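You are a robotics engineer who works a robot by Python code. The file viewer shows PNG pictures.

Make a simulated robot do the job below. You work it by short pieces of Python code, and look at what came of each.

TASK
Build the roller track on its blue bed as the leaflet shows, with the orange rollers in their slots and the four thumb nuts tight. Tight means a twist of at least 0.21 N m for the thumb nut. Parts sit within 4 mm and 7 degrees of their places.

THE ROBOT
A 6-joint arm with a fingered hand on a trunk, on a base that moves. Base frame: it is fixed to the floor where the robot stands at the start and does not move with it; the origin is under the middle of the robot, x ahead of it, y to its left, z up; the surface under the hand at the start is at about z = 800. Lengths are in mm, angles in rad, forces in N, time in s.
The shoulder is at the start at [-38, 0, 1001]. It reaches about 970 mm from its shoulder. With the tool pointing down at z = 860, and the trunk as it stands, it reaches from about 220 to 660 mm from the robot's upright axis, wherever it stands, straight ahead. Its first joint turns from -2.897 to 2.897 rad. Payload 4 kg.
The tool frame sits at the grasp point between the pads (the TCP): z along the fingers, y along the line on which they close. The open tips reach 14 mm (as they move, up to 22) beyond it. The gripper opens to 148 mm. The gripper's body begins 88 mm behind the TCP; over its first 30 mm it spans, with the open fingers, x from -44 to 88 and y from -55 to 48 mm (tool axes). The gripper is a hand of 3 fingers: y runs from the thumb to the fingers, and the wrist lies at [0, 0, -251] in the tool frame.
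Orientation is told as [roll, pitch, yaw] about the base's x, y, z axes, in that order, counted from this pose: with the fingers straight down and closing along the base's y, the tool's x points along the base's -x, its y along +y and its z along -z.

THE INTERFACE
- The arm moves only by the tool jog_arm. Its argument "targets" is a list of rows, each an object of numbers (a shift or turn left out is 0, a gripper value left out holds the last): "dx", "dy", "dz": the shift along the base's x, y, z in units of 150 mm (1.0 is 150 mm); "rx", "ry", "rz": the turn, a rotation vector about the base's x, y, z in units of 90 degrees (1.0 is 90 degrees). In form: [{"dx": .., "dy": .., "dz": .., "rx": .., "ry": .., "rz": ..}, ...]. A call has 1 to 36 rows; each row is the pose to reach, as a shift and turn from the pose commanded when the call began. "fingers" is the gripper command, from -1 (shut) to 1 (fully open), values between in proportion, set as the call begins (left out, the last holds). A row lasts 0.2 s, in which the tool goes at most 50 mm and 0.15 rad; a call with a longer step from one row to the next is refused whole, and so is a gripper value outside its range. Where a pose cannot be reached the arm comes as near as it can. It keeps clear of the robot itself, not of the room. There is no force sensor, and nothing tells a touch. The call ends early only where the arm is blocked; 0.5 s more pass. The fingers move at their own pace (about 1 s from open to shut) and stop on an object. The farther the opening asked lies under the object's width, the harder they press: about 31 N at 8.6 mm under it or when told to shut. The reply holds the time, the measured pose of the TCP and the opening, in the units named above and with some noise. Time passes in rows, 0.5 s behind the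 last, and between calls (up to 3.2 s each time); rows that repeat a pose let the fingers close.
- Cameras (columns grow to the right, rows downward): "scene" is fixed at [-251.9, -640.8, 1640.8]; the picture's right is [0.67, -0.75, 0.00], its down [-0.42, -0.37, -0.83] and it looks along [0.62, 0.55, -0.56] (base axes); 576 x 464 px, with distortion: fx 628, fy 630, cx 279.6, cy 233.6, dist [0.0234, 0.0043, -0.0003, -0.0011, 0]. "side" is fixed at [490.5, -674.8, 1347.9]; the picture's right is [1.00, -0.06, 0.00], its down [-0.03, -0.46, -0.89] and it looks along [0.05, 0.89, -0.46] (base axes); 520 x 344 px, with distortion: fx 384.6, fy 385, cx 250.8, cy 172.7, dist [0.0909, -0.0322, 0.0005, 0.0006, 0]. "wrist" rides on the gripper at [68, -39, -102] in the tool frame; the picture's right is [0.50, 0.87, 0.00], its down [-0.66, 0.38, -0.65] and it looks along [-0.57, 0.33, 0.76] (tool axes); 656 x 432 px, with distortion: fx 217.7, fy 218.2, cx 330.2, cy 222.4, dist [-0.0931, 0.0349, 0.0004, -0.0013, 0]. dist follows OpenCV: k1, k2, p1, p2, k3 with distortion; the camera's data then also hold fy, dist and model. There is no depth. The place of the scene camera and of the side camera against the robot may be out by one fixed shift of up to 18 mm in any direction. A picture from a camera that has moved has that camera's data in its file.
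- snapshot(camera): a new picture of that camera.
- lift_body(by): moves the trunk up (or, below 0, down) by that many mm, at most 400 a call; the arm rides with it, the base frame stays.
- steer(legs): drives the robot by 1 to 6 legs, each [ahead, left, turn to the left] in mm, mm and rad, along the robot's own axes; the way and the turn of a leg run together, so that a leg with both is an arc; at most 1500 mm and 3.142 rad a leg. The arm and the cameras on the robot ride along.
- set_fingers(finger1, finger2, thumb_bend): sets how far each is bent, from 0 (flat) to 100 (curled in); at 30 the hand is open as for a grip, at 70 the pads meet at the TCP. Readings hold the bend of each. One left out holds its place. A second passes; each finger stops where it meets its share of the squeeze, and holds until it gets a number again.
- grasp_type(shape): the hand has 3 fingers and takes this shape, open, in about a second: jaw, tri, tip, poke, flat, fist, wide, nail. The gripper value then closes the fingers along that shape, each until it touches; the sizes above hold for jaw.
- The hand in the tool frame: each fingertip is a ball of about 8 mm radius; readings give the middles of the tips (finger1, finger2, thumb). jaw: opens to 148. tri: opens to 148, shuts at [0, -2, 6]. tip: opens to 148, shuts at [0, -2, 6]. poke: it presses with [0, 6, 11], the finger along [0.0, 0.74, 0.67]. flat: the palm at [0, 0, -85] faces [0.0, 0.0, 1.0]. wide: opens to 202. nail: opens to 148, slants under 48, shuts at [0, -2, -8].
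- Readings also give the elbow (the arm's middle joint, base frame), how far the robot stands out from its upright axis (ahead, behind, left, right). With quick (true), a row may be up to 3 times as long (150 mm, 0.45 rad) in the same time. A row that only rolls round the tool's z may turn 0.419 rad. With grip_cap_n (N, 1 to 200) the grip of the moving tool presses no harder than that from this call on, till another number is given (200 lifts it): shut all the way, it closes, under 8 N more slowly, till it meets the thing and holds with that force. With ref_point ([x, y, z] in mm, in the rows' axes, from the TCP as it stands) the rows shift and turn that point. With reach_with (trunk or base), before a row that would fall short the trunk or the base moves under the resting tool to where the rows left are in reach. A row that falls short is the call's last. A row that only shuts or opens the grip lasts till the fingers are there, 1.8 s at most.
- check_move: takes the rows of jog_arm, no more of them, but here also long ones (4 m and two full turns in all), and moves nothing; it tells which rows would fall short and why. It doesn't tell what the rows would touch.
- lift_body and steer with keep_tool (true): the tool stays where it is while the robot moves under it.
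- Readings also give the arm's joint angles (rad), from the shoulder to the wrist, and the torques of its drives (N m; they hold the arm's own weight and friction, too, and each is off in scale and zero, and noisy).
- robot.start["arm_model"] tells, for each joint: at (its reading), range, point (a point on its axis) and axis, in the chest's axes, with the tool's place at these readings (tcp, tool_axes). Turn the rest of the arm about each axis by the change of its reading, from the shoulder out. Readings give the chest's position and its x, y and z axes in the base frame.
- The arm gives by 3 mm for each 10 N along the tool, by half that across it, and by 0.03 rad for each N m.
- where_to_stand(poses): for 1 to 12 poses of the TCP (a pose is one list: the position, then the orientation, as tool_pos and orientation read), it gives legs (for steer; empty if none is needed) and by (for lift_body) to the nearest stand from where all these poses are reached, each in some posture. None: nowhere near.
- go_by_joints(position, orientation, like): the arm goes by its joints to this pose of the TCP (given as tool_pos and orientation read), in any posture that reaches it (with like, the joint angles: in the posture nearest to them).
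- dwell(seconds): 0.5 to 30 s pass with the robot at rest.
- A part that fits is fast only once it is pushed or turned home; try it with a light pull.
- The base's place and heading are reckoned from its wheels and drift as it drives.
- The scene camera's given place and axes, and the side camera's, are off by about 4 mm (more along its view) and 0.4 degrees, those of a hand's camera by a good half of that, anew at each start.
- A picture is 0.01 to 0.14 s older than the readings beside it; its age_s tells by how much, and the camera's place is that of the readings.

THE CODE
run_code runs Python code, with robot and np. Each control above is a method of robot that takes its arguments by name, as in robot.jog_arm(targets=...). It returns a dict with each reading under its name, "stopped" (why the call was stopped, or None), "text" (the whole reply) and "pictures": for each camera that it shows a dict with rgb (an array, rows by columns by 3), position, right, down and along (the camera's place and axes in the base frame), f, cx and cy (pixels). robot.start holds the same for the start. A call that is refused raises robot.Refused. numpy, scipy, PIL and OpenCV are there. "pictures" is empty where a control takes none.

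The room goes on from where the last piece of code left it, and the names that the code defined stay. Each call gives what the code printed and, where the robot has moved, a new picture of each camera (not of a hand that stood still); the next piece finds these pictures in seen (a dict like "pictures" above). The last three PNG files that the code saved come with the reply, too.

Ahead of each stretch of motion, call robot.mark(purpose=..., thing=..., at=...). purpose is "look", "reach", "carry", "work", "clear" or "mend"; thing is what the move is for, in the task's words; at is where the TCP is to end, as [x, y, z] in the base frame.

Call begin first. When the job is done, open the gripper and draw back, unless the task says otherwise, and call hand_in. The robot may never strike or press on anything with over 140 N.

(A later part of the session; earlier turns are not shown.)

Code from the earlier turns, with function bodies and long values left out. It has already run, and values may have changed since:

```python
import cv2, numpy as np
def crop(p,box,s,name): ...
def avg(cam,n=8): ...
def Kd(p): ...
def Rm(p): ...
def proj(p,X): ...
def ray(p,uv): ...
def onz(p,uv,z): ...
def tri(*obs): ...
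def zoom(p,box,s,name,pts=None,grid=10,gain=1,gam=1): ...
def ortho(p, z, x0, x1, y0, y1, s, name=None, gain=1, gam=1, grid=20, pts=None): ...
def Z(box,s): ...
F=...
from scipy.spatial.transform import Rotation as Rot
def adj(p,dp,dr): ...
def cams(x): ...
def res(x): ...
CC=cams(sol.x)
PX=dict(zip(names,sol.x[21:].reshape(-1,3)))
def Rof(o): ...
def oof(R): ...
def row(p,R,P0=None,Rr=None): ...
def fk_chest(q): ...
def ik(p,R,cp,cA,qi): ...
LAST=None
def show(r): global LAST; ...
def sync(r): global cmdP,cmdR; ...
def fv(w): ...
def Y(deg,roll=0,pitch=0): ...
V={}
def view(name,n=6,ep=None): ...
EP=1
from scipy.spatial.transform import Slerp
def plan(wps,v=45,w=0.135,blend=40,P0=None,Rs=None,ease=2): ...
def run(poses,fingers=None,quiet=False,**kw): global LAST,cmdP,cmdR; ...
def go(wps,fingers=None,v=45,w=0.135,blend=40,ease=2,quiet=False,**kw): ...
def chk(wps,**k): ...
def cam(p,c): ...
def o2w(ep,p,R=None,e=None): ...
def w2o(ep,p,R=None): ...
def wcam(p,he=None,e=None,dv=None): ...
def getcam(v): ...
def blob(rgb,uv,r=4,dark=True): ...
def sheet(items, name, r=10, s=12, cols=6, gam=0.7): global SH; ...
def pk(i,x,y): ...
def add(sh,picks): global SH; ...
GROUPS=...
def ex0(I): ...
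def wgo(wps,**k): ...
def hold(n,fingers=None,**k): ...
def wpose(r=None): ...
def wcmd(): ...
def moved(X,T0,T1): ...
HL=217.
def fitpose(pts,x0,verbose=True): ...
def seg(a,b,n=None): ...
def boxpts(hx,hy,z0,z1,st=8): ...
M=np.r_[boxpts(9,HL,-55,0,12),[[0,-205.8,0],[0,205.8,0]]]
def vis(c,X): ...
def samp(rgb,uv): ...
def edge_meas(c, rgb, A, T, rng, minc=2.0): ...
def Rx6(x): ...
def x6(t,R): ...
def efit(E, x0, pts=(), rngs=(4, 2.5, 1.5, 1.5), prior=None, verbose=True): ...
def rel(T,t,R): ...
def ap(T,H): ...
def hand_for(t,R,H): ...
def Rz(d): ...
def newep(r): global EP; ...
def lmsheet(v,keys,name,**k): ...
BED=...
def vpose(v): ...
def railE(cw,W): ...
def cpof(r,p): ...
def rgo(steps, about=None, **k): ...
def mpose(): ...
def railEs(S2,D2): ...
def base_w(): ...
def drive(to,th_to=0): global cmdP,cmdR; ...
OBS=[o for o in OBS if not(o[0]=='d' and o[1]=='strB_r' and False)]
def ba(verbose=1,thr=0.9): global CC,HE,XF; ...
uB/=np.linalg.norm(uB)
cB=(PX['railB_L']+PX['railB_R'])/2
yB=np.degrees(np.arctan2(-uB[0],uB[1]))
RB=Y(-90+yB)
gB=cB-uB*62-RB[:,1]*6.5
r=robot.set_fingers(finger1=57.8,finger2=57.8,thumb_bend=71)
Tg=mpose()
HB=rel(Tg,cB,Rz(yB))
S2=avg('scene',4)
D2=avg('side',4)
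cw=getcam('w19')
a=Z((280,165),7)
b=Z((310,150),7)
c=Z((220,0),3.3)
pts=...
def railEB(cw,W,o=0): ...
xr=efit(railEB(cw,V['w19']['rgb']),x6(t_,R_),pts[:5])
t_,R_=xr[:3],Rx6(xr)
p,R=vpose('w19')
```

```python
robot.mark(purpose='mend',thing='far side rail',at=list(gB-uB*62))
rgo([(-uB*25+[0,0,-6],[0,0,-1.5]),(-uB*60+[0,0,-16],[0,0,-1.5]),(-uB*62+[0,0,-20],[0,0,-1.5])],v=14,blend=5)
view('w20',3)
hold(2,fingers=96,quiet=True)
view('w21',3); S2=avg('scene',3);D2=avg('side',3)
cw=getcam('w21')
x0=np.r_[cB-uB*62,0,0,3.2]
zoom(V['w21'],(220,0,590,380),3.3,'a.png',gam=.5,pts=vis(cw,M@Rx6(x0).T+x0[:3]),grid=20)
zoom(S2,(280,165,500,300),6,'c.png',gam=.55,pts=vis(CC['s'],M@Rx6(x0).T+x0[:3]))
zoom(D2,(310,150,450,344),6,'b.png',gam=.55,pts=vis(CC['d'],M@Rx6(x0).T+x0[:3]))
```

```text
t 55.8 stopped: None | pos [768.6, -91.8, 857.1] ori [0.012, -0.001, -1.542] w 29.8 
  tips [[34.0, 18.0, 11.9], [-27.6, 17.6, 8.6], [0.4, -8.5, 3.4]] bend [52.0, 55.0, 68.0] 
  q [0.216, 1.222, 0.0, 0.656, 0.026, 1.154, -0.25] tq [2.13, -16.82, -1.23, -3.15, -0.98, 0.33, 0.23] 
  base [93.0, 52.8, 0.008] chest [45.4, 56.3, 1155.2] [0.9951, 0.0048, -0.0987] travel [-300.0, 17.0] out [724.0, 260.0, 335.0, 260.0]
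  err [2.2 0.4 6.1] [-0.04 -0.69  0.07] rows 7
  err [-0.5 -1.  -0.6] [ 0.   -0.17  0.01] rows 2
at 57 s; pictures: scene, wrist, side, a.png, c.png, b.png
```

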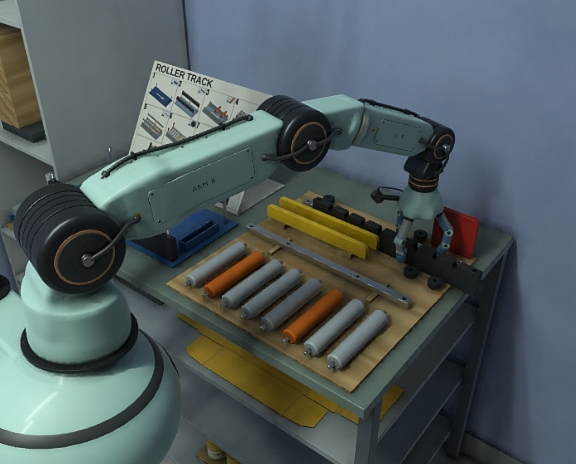

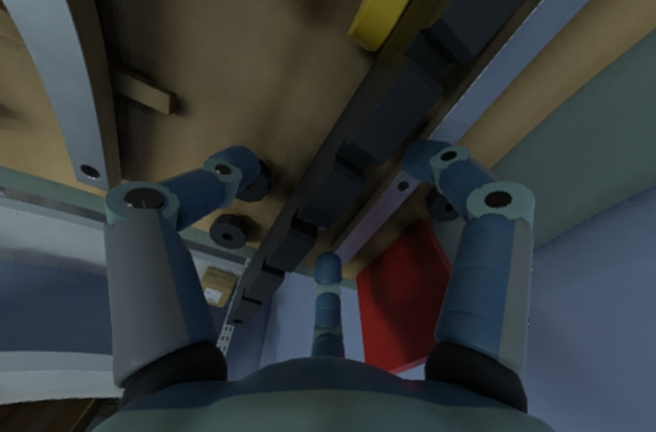

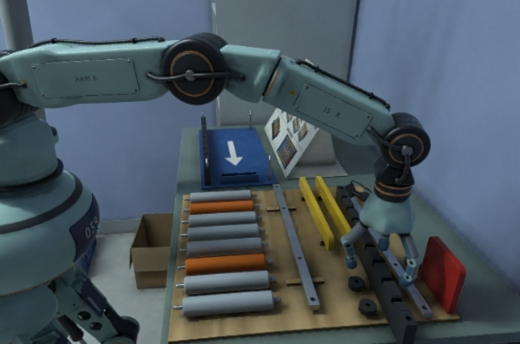

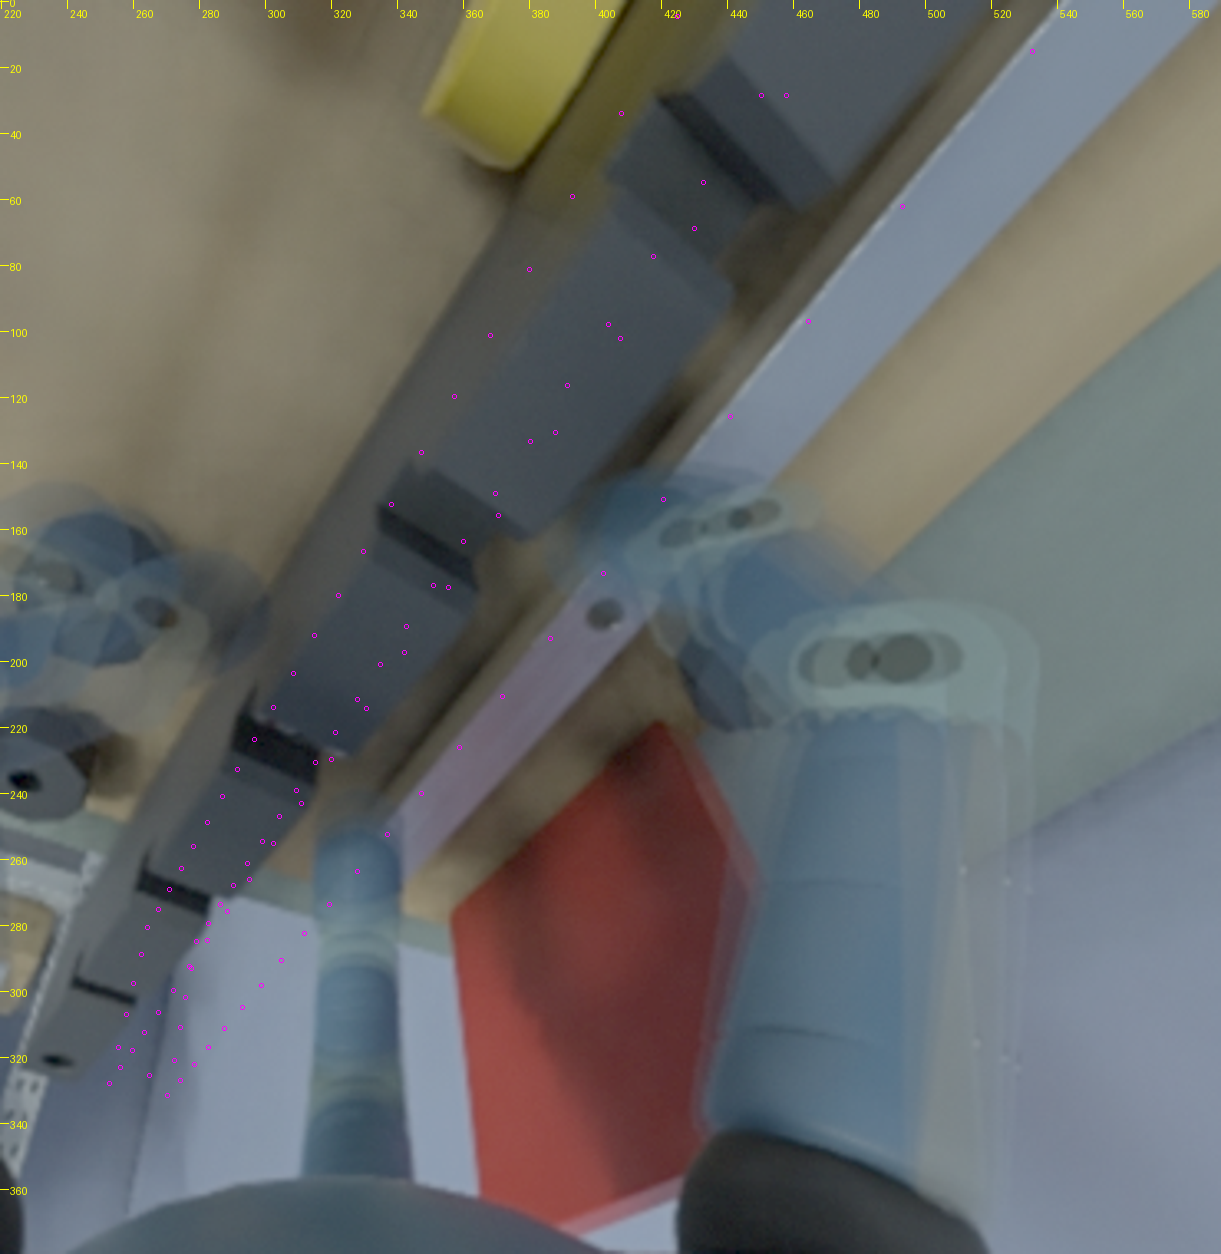

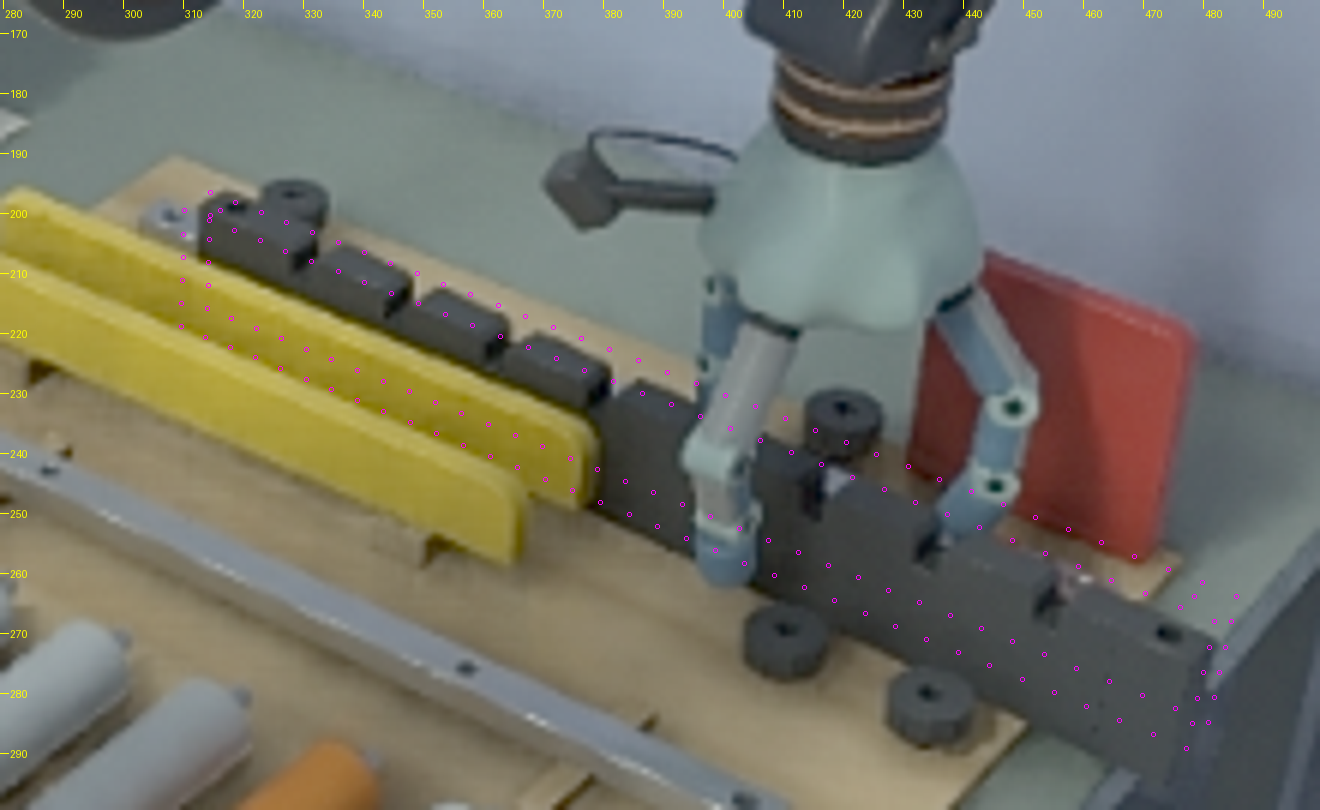

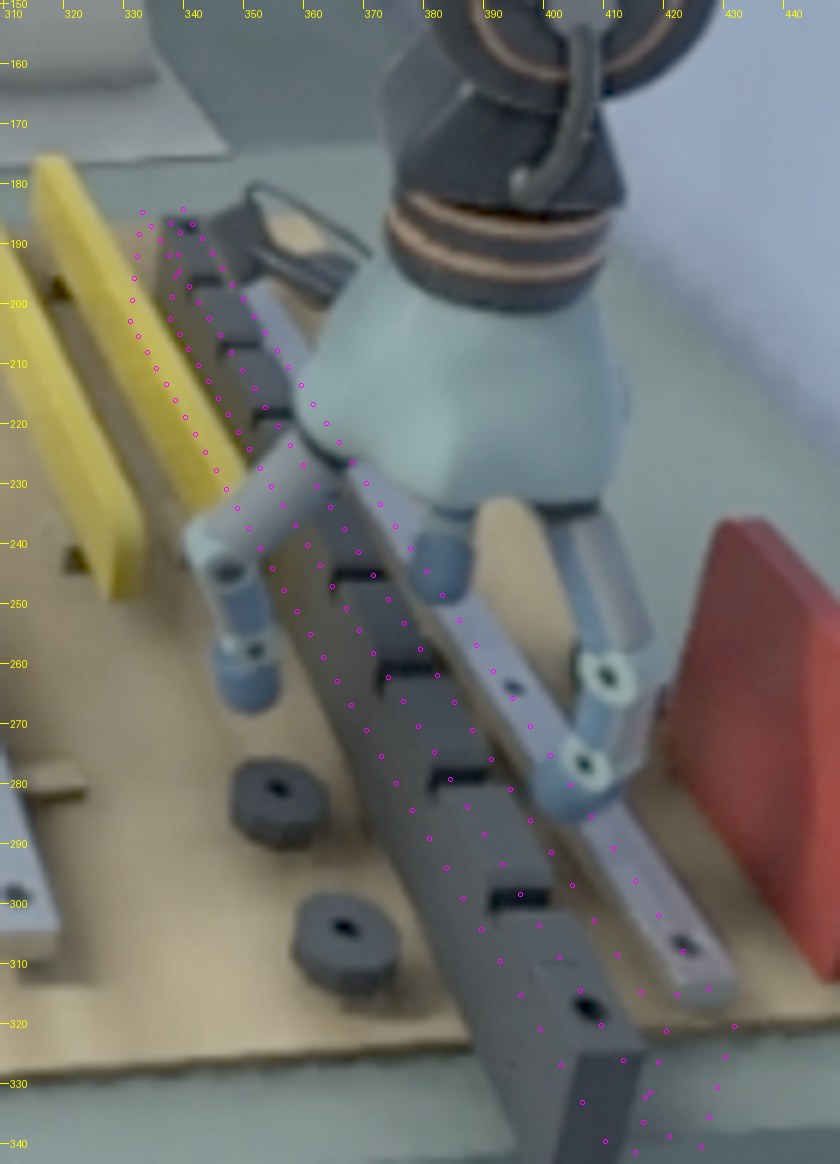

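```python
view('w21',4); S2=avg('scene',3);D2=avg('side',3); cw=getcam('w21')
a=Z((280,165),6);b=Z((310,150),6);c=Z((220,0),3.3)
pts=[(CC['s'],[0,-205.8,0],a(1169,633)),(CC['s'],[0,205.8,0],a(234,207)),(CC['d'],[0,-205.8,0],b(589,1008)),(CC['d'],[0,205.8,0],b(186,227)),(cw,[0,-205.8,0],c(56,1060))]
t_,R_=fitpose(pts,x0)
x=x6(t_,R_);x[3]=0
xr=efit(railEB(cw,V['w21']['rgb']),x,pts,prior=[5,5,1,.3,.3,2])
RB=Y(-90+xr[5]); gB=xr[:3]-RB[:,1]*5.0; gB[2]=847; print(gB)
Tm=mpose(); print(Tm, wcmd())
```

```text
[760.69 -40.36 863.35   1.66   0.01  -1.14] 
 [[0.0, 0.3], [0.2, 0.1], [-0.7, 0.0], [-0.1, -0.1], [0.3, 0.3]]
pose [761.13 -41.94 864.24  -0.13  -0.06  -1.13] sd [0.08 0.05 0.17 0.07 0.06 0.03]
 edges [(26, -0.0), (13, -0.0), (7, 0.1), (13, -0.0), (17, -0.0), (15, -0.0), (6, 0.1), (6, -0.0), (13, -0.0)]
 pts [[0.9, 0.1], [0.8, -0.0], [0.2, 0.3], [0.3, -0.0], [-0.0, 2.2]]
[756.132 -41.84  847.   ]
(array([766.662, -98.721, 851.689]), array([[-0.023,  1.   ,  0.003],
       [ 1.   ,  0.023, -0.001],
       [-0.001,  0.003, -1.   ]])) (array([767.641, -98.825, 850.993]), array([[-0.022,  1.   ,  0.   ],
       [ 1.   ,  0.022,  0.   ],
       [ 0.   ,  0.   , -1.   ]]))
at 57 s; pictures: none, as the robot has not moved
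```

```python
gB=xr[:3]-RB[:,1]*6.0; gB[2]=847
robot.mark(purpose='mend',thing='far side rail',at=list(gB))
wgo([(gB+[0.8,0,0],RB)],v=20)
print(mpose())
r=robot.set_fingers(finger1=57.3,finger2=57.3,thumb_bend=71); show(r)
Tg=mpose(); HB=rel(Tg,xr[:3],Rx6(xr))
robot.mark(purpose='carry',thing='far side rail',at=[580,526,848])
rgo([([1,0,50],[0,0,0]),([0,0,103],[0,0,0])],v=25)
view('w22',4); S2=avg('scene',4);D2=avg('side',4)
cw=getcam('w22'); t_,R_=ap(vpose('w22'),HB); print(x6(t_,R_))
zoom(V['w22'],(220,0,590,380),3.3,'a.png',gam=.5,pts=vis(cw,M@R_.T+t_),grid=20)
zoom(S2,(290,140,510,280),6,'c.png',gam=.55,pts=vis(CC['s'],M@R_.T+t_))
zoom(D2,(320,120,460,320),6,'b.png',gam=.55,pts=vis(CC['d'],M@R_.T+t_))
```

```text
t 58.2 stopped: None | pos [752.6, -35.0, 847.7] ori [-0.001, 0.005, -1.587] w 96.6 
  tips [[48.7, 27.7, 5.3], [-49.1, 27.1, 5.6], [0.4, -55.8, 6.2]] bend [44.0, 44.0, 44.0] 
  q [0.14, 1.138, 0.0, 0.866, 0.019, 1.04, -0.127] tq [0.34, -22.7, -1.19, -6.6, -0.04, -0.01, 0.1] 
  base [92.9, 52.8, 0.008] chest [45.7, 55.9, 1155.1] [0.995, 0.0048, -0.0993] travel [-300.0, 17.0] out [712.0, 260.0, 334.0, 260.0]
  err [-1.8  0.3  0.7] [ 0.29  0.05 -0.14] rows 5
(array([754.889, -42.038, 846.233]), array([[ 0.022,  1.   , -0.002],
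       [ 1.   , -0.022,  0.003],
       [ 0.003, -0.002, -1.   ]]))
t 60.2 stopped: None | pos [752.9, -35.3, 848.0] ori [-0.003, 0.005, -1.585] w 28.7 
  tips [[34.3, 23.9, 3.9], [-31.5, 24.8, 6.0], [-0.2, -4.1, 4.6]] bend [52.0, 53.0, 71.0] 
  q [0.14, 1.138, 0.0, 0.862, 0.021, 1.045, -0.127] tq [0.12, -25.18, -1.23, -7.36, -0.12, -0.14, 0.13] 
  base [92.9, 52.8, 0.008] chest [46.0, 55.9, 1155.1] [0.995, 0.0048, -0.0995] travel [-300.0, 17.0] out [712.0, 260.0, 334.0, 260.0]
t 62.8 stopped: None | pos [754.6, -34.1, 950.8] ori [-0.003, 0.007, -1.585] w 32.4 
  tips [[36.6, 21.6, 7.6], [-29.0, 17.1, 8.9], [-0.2, -7.6, 5.0]] bend [51.0, 55.0, 70.0] 
  q [0.141, 0.988, 0.0, 0.86, 0.019, 1.196, -0.126] tq [0.23, -25.24, -1.18, -7.79, -0.08, -0.1, 0.13] 
  base [92.9, 52.8, 0.008] chest [46.1, 55.9, 1155.1] [0.995, 0.0048, -0.0996] travel [-300.0, 17.0] out [712.0, 260.0, 334.0, 260.0]
  err [0.2 1.2 0.8] [ 0.4   0.17 -0.02] rows 7
[761.756 -40.618 968.033  -0.163  -0.032  -1.163]
at 63 s; pictures: scene, wrist, side, a.png, c.png, b.png
```

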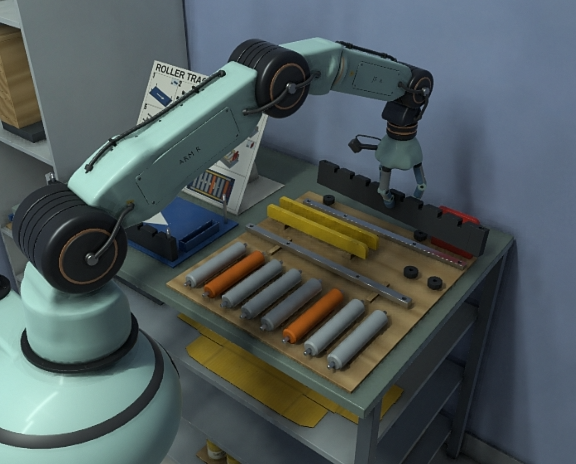

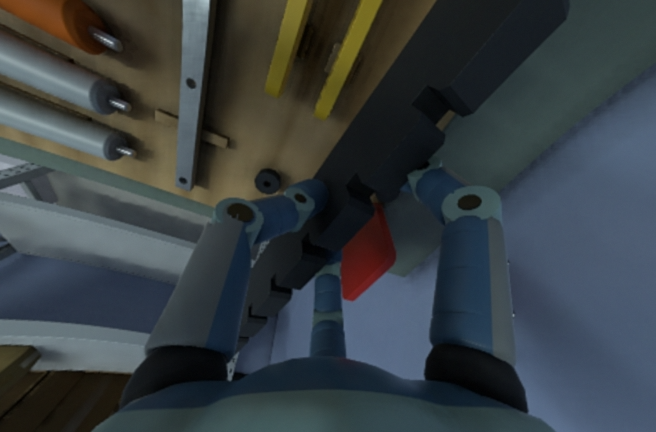

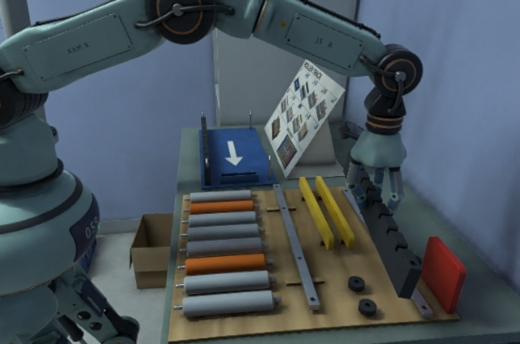

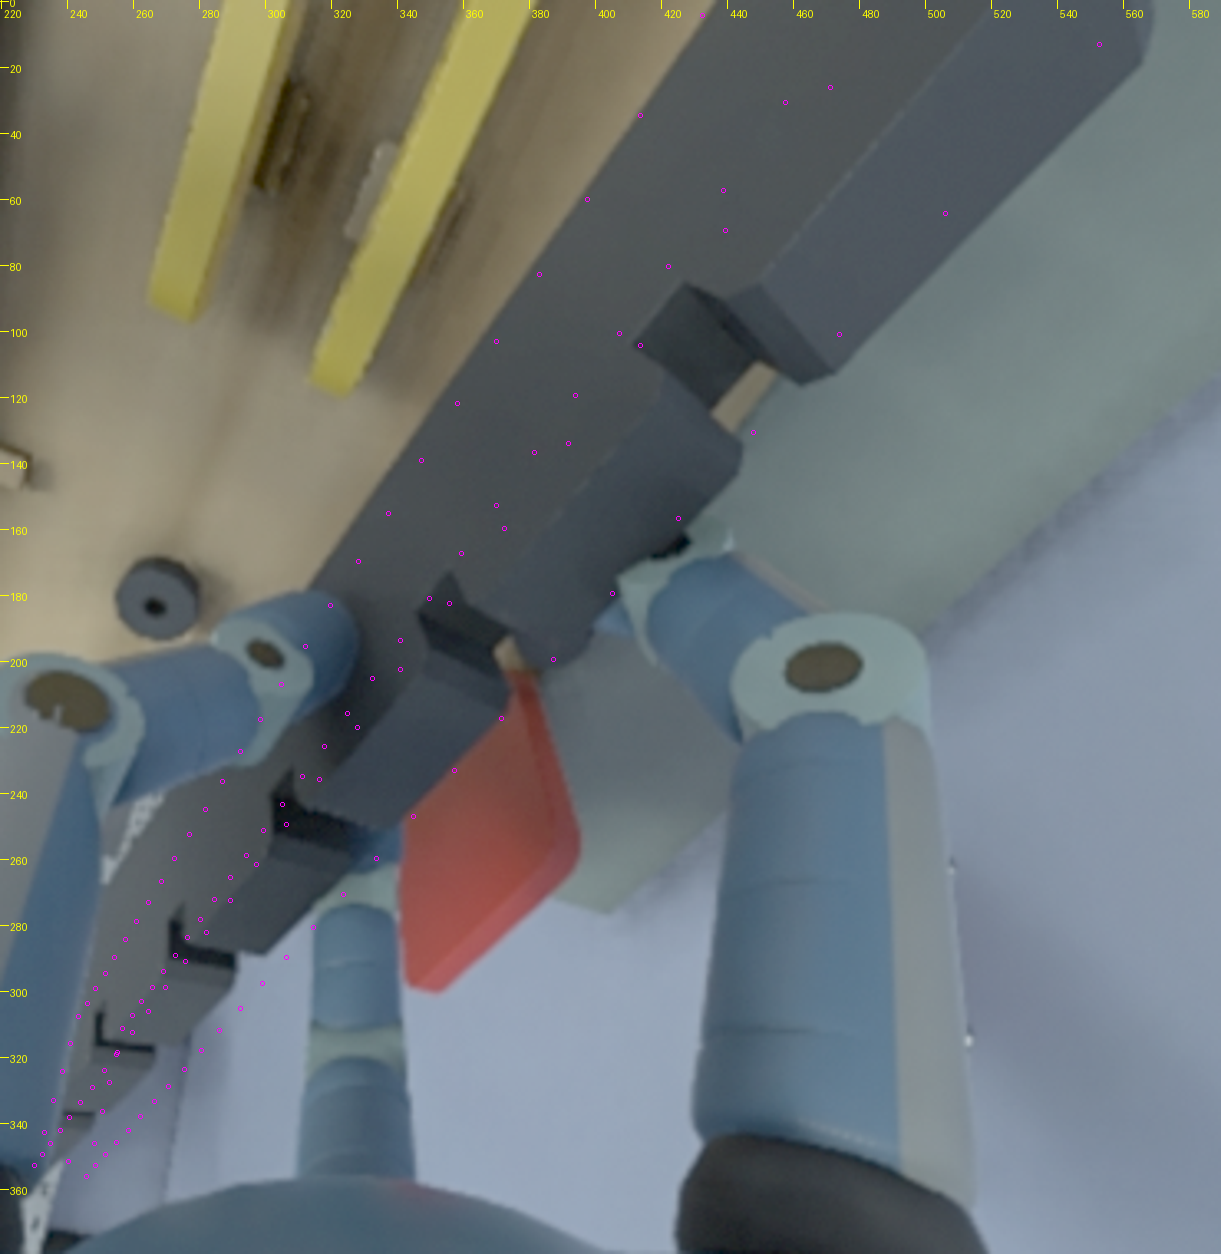

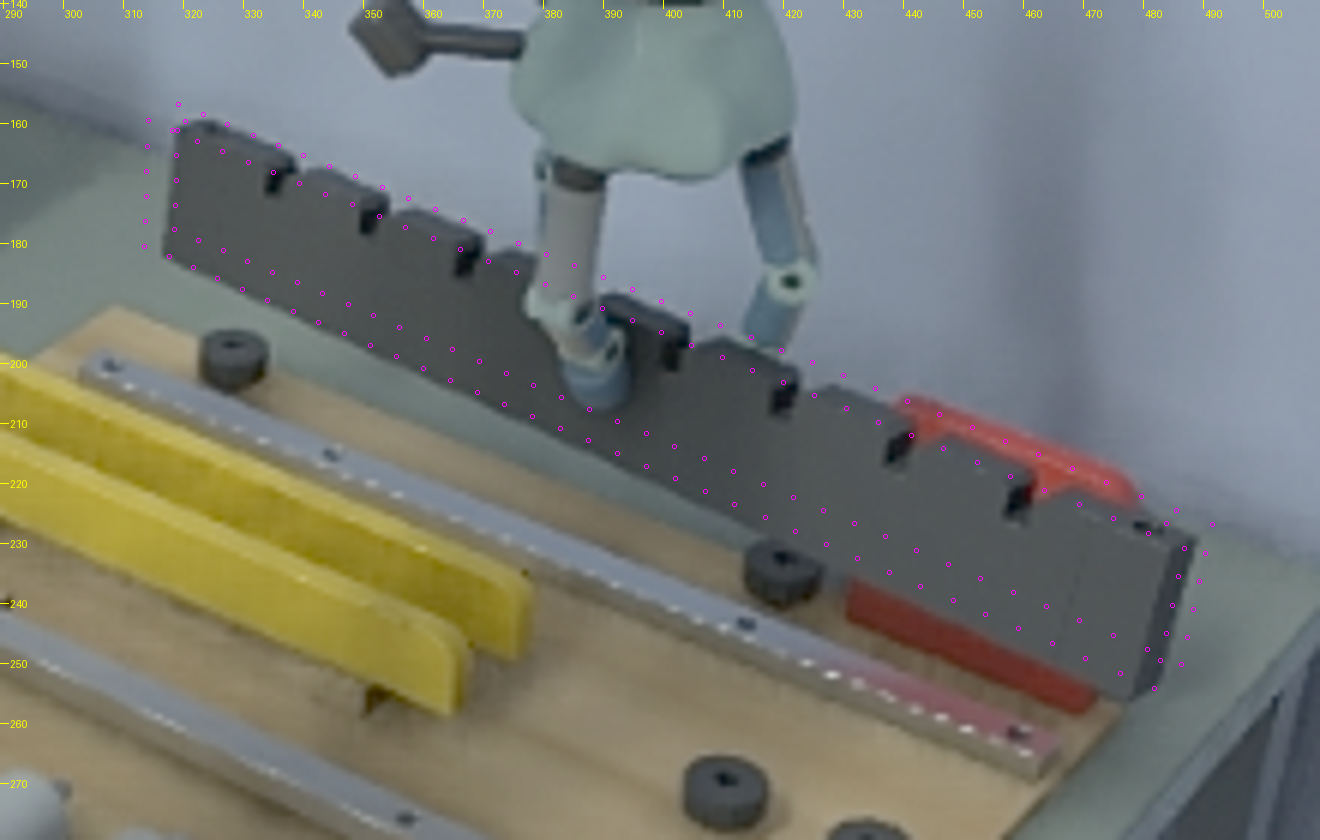

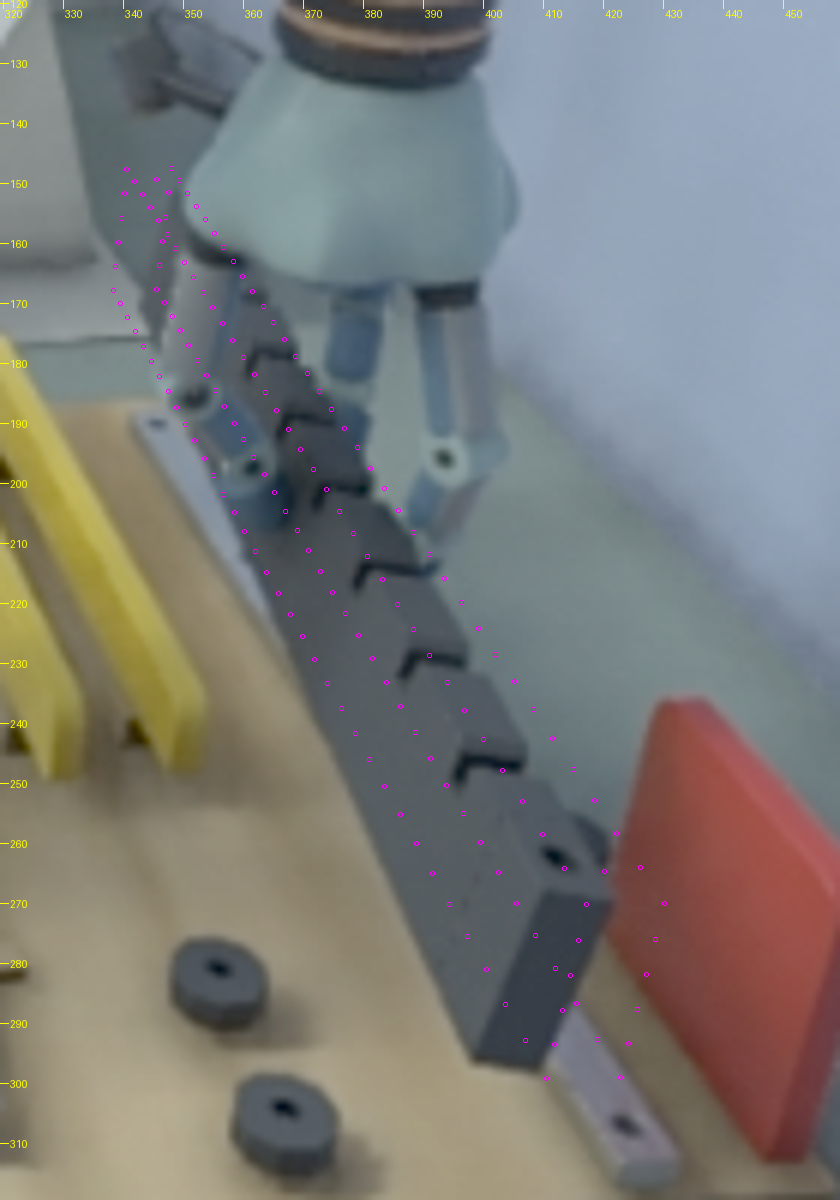

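```python
a=Z((290,140),6);b=Z((320,120),6);c=Z((220,0),3.3)
pts=[(CC['s'],[0,-205.8,0],a(1146,526)),(CC['s'],[0,205.8,0],a(210,129)),(CC['d'],[0,-205.8,0],b(553,857)),
(CC['d'],[-9,-HL,0],b(542,891)),(CC['d'],[9,-HL,0],b(614,898)),(CC['d'],[-9,-HL,-55],b(474,1064)),(CC['d'],[9,-HL,-55],b(540,1072)),(CC['s'],[9,-HL,0],a(1197,538)),(CC['s'],[-9,-HL,-55],a(1130,703)),(CC['s'],[-9,HL,-55],a(163,255)),
(cw,[-9,77.5,0],c(762,285)),(cw,[9,77.5,0],c(838,372)),(cw,[9,110.5,0],c(1145,62))]
t_,R_=fitpose(pts,x6(t_,R_))
def railEB2(cw,W):
    return [(cw,W,[-9,25,-55],[-9,115,-55]),(cw,W,[-9,80,0],[-9,108,0]),(cw,W,[9,80,0],[9,108,0]),(cw,W,[9,48,0],[9,60,0]),(cw,W,[9,-8,0],[9,12,0]),(cw,W,[9,-61,0],[9,-40,0]),(cw,W,[9,-108,0],[9,-80,0]),(cw,W,[9,-155,0],[9,-127,0]),(cw,W,[-7,77.5,0],[7,77.5,0]),(cw,W,[-9,-90,-55],[-9,-50,-55])]
xr=efit(railEB2(cw,V['w22']['rgb']),x6(t_,R_),pts); t_,R_=xr[:3],Rx6(xr)
p,R=vpose('w22'); print((np.array(LAST['fingertips'])@R.T+p-t_)@R_)
HB=rel(vpose('w22'),t_,R_)
zoom(V['w22'],(220,0,590,380),3.3,'a.png',gam=.5,pts=vis(cw,M@R_.T+t_),grid=20)
cF=(PX['stFL_b']+PX['stFR_b'])/2; yb=np.degrees(np.arctan2(-(PX['stFL_b']-PX['stFR_b'])[0],(PX['stFL_b']-PX['stFR_b'])[1])); print(cF,yb)
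ph,Rh=hand_for([cF[0],cF[1],968],Rz(yb),HB); print(ph,np.degrees(oof(Rh)))
```

```text
[766.85 -38.27 961.68   8.66  -1.96  -5.09] 
 [[-0.3, 0.6], [0.4, 0.8], [1.4, 0.8], [-0.2, -0.8], [0.4, 0.0], [-0.7, -0.2], [0.5, 0.3], [-1.2, -0.4], [-1.4, -0.2], [-0.4, 0.9], [-0.4, -0.5], [-0.1, 0.9], [0.3, 0.1]]
pose [764.63 -38.7  964.03   8.83  -1.53  -5.08] sd [0.09 0.04 0.13 0.07 0.05 0.04]
 edges [(27, 0.0), (23, 0.1), (30, -0.0), (8, -0.0), (10, 0.1), (7, 0.1), (7, -0.2), (5, -0.1), (9, -0.1), (7, 0.0)]
 pts [[-0.6, 0.8], [0.0, -0.3], [0.2, 0.6], [-1.5, -0.9], [-0.9, -0.1], [-2.1, -0.5], [-1.0, 0.1], [-1.5, -0.1], [-1.9, 0.1], [-1.0, -0.2], [-1.9, -1.6], [-0.7, 0.6], [5.2, -5.2]]
[[ 13.484  35.531 -18.542]
 [ 13.877 -30.153 -21.816]
 [-13.101  -3.2   -21.144]]
[584.868 526.016 809.534] 4.328907834831435
[578.714 522.898 952.957] [  8.745   1.14  -81.618]
at 63 s; pictures: a.png
```

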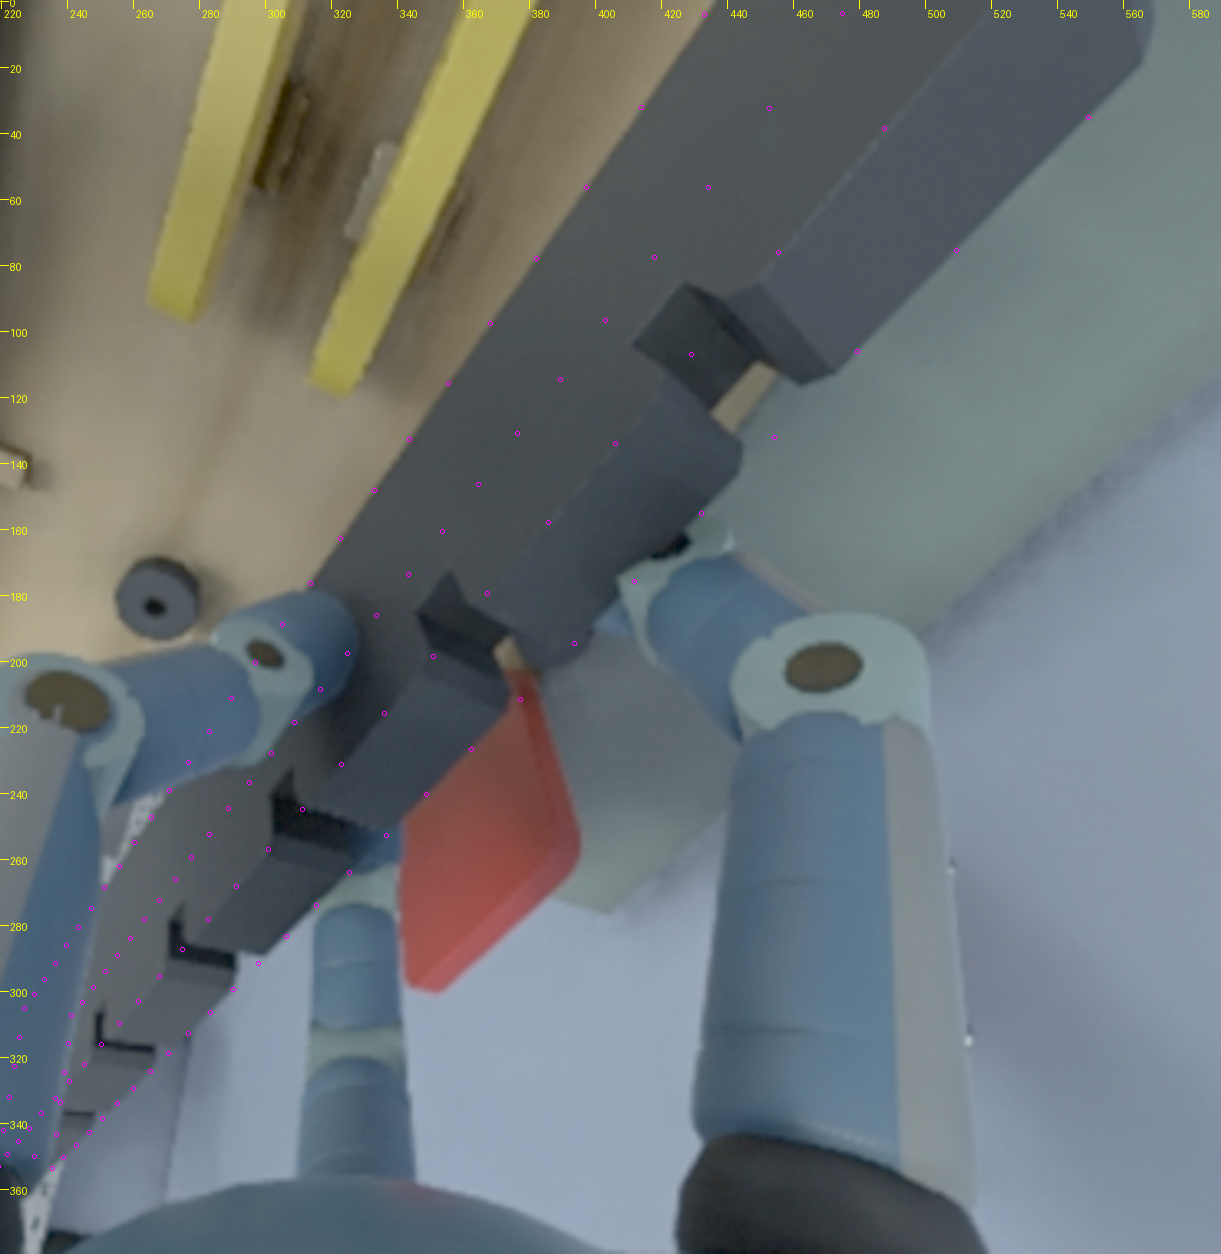

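```python
dB=np.array([78,300,0])-base_w()[0]; print(dB)
p,R=wcmd(); ph[2]+=2
Rmid=Slerp([0,1],Rot.from_matrix([R,Rh]))(0.5).as_matrix()
wp=[([640,90,ph[2]],Rmid),(ph-dB,Rh)]
wgo(wp,v=35,blend=60)
drive([78,300])
view('w23'); S2=avg('scene',5);D2=avg('side',5)
SA=lmsheet('w23',BED+['bed_NL'],'a.png',r=16,s=10,cols=4)
t_,R_=ap(vpose('w23'),HB); print(x6(t_,R_))
st=np.array([PX[k] for k in PX if k.startswith('st') and k[-2]=='_' and k[2] in 'NF'])
zoom(S2,(80,90,245,235),8,'b.png',gam=.55,pts=vis(CC['s'],np.r_[M[-2:]@R_.T+t_,st]))
zoom(D2,(215,70,300,195),10,'c.png',gam=.55,pts=vis(CC['d'],np.r_[M[-2:]@R_.T+t_,st]))
```

```text
[-16.993 249.733   0.   ]
t 65.8 stopped: None | pos [591.2, 278.1, 955.7] ori [0.152, 0.019, -1.425] w 32.1 
  tips [[36.1, 22.5, 8.7], [-29.0, 17.1, 8.9], [-0.2, -7.6, 5.0]] bend [51.0, 55.0, 70.0] 
  q [-0.419, 0.562, 0.0, 1.728, -0.108, 0.613, 0.356] tq [-0.81, -19.25, -1.18, -6.52, -0.08, -0.47, 0.11] 
  base [92.9, 52.8, 0.008] chest [46.0, 56.0, 1155.1] [0.995, 0.0048, -0.0995] travel [-300.0, 17.0] out [546.0, 260.0, 334.0, 260.0]
  err [-1.1 -0.6  0.7] [-0.06  0.03 -0.37] rows 13
t 68.7 stopped: None | pos [573.0, 517.9, 954.7] ori [0.152, 0.021, -1.425] w 32.3 
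  tips [[36.1, 22.5, 8.7], [-29.0, 17.1, 8.9], [-0.2, -7.6, 5.0]] bend [51.0, 55.0, 70.0] 
  q [-0.417, 0.56, 0.0, 1.731, -0.108, 0.611, 0.356] tq [-1.3, -19.19, -1.2, -6.44, -0.06, -0.48, 0.08] 
  base [72.1, 296.3, 0.008] chest [28.4, 296.3, 1154.9] [0.995, 0.0039, -0.0996] travel [-300.0, 17.0] out [545.0, 260.0, 333.0, 260.0]
[584.711 517.085 971.064   0.095  -0.091   4.044]
at 69 s; pictures: scene, wrist, side, a.png, b.png, c.png
```

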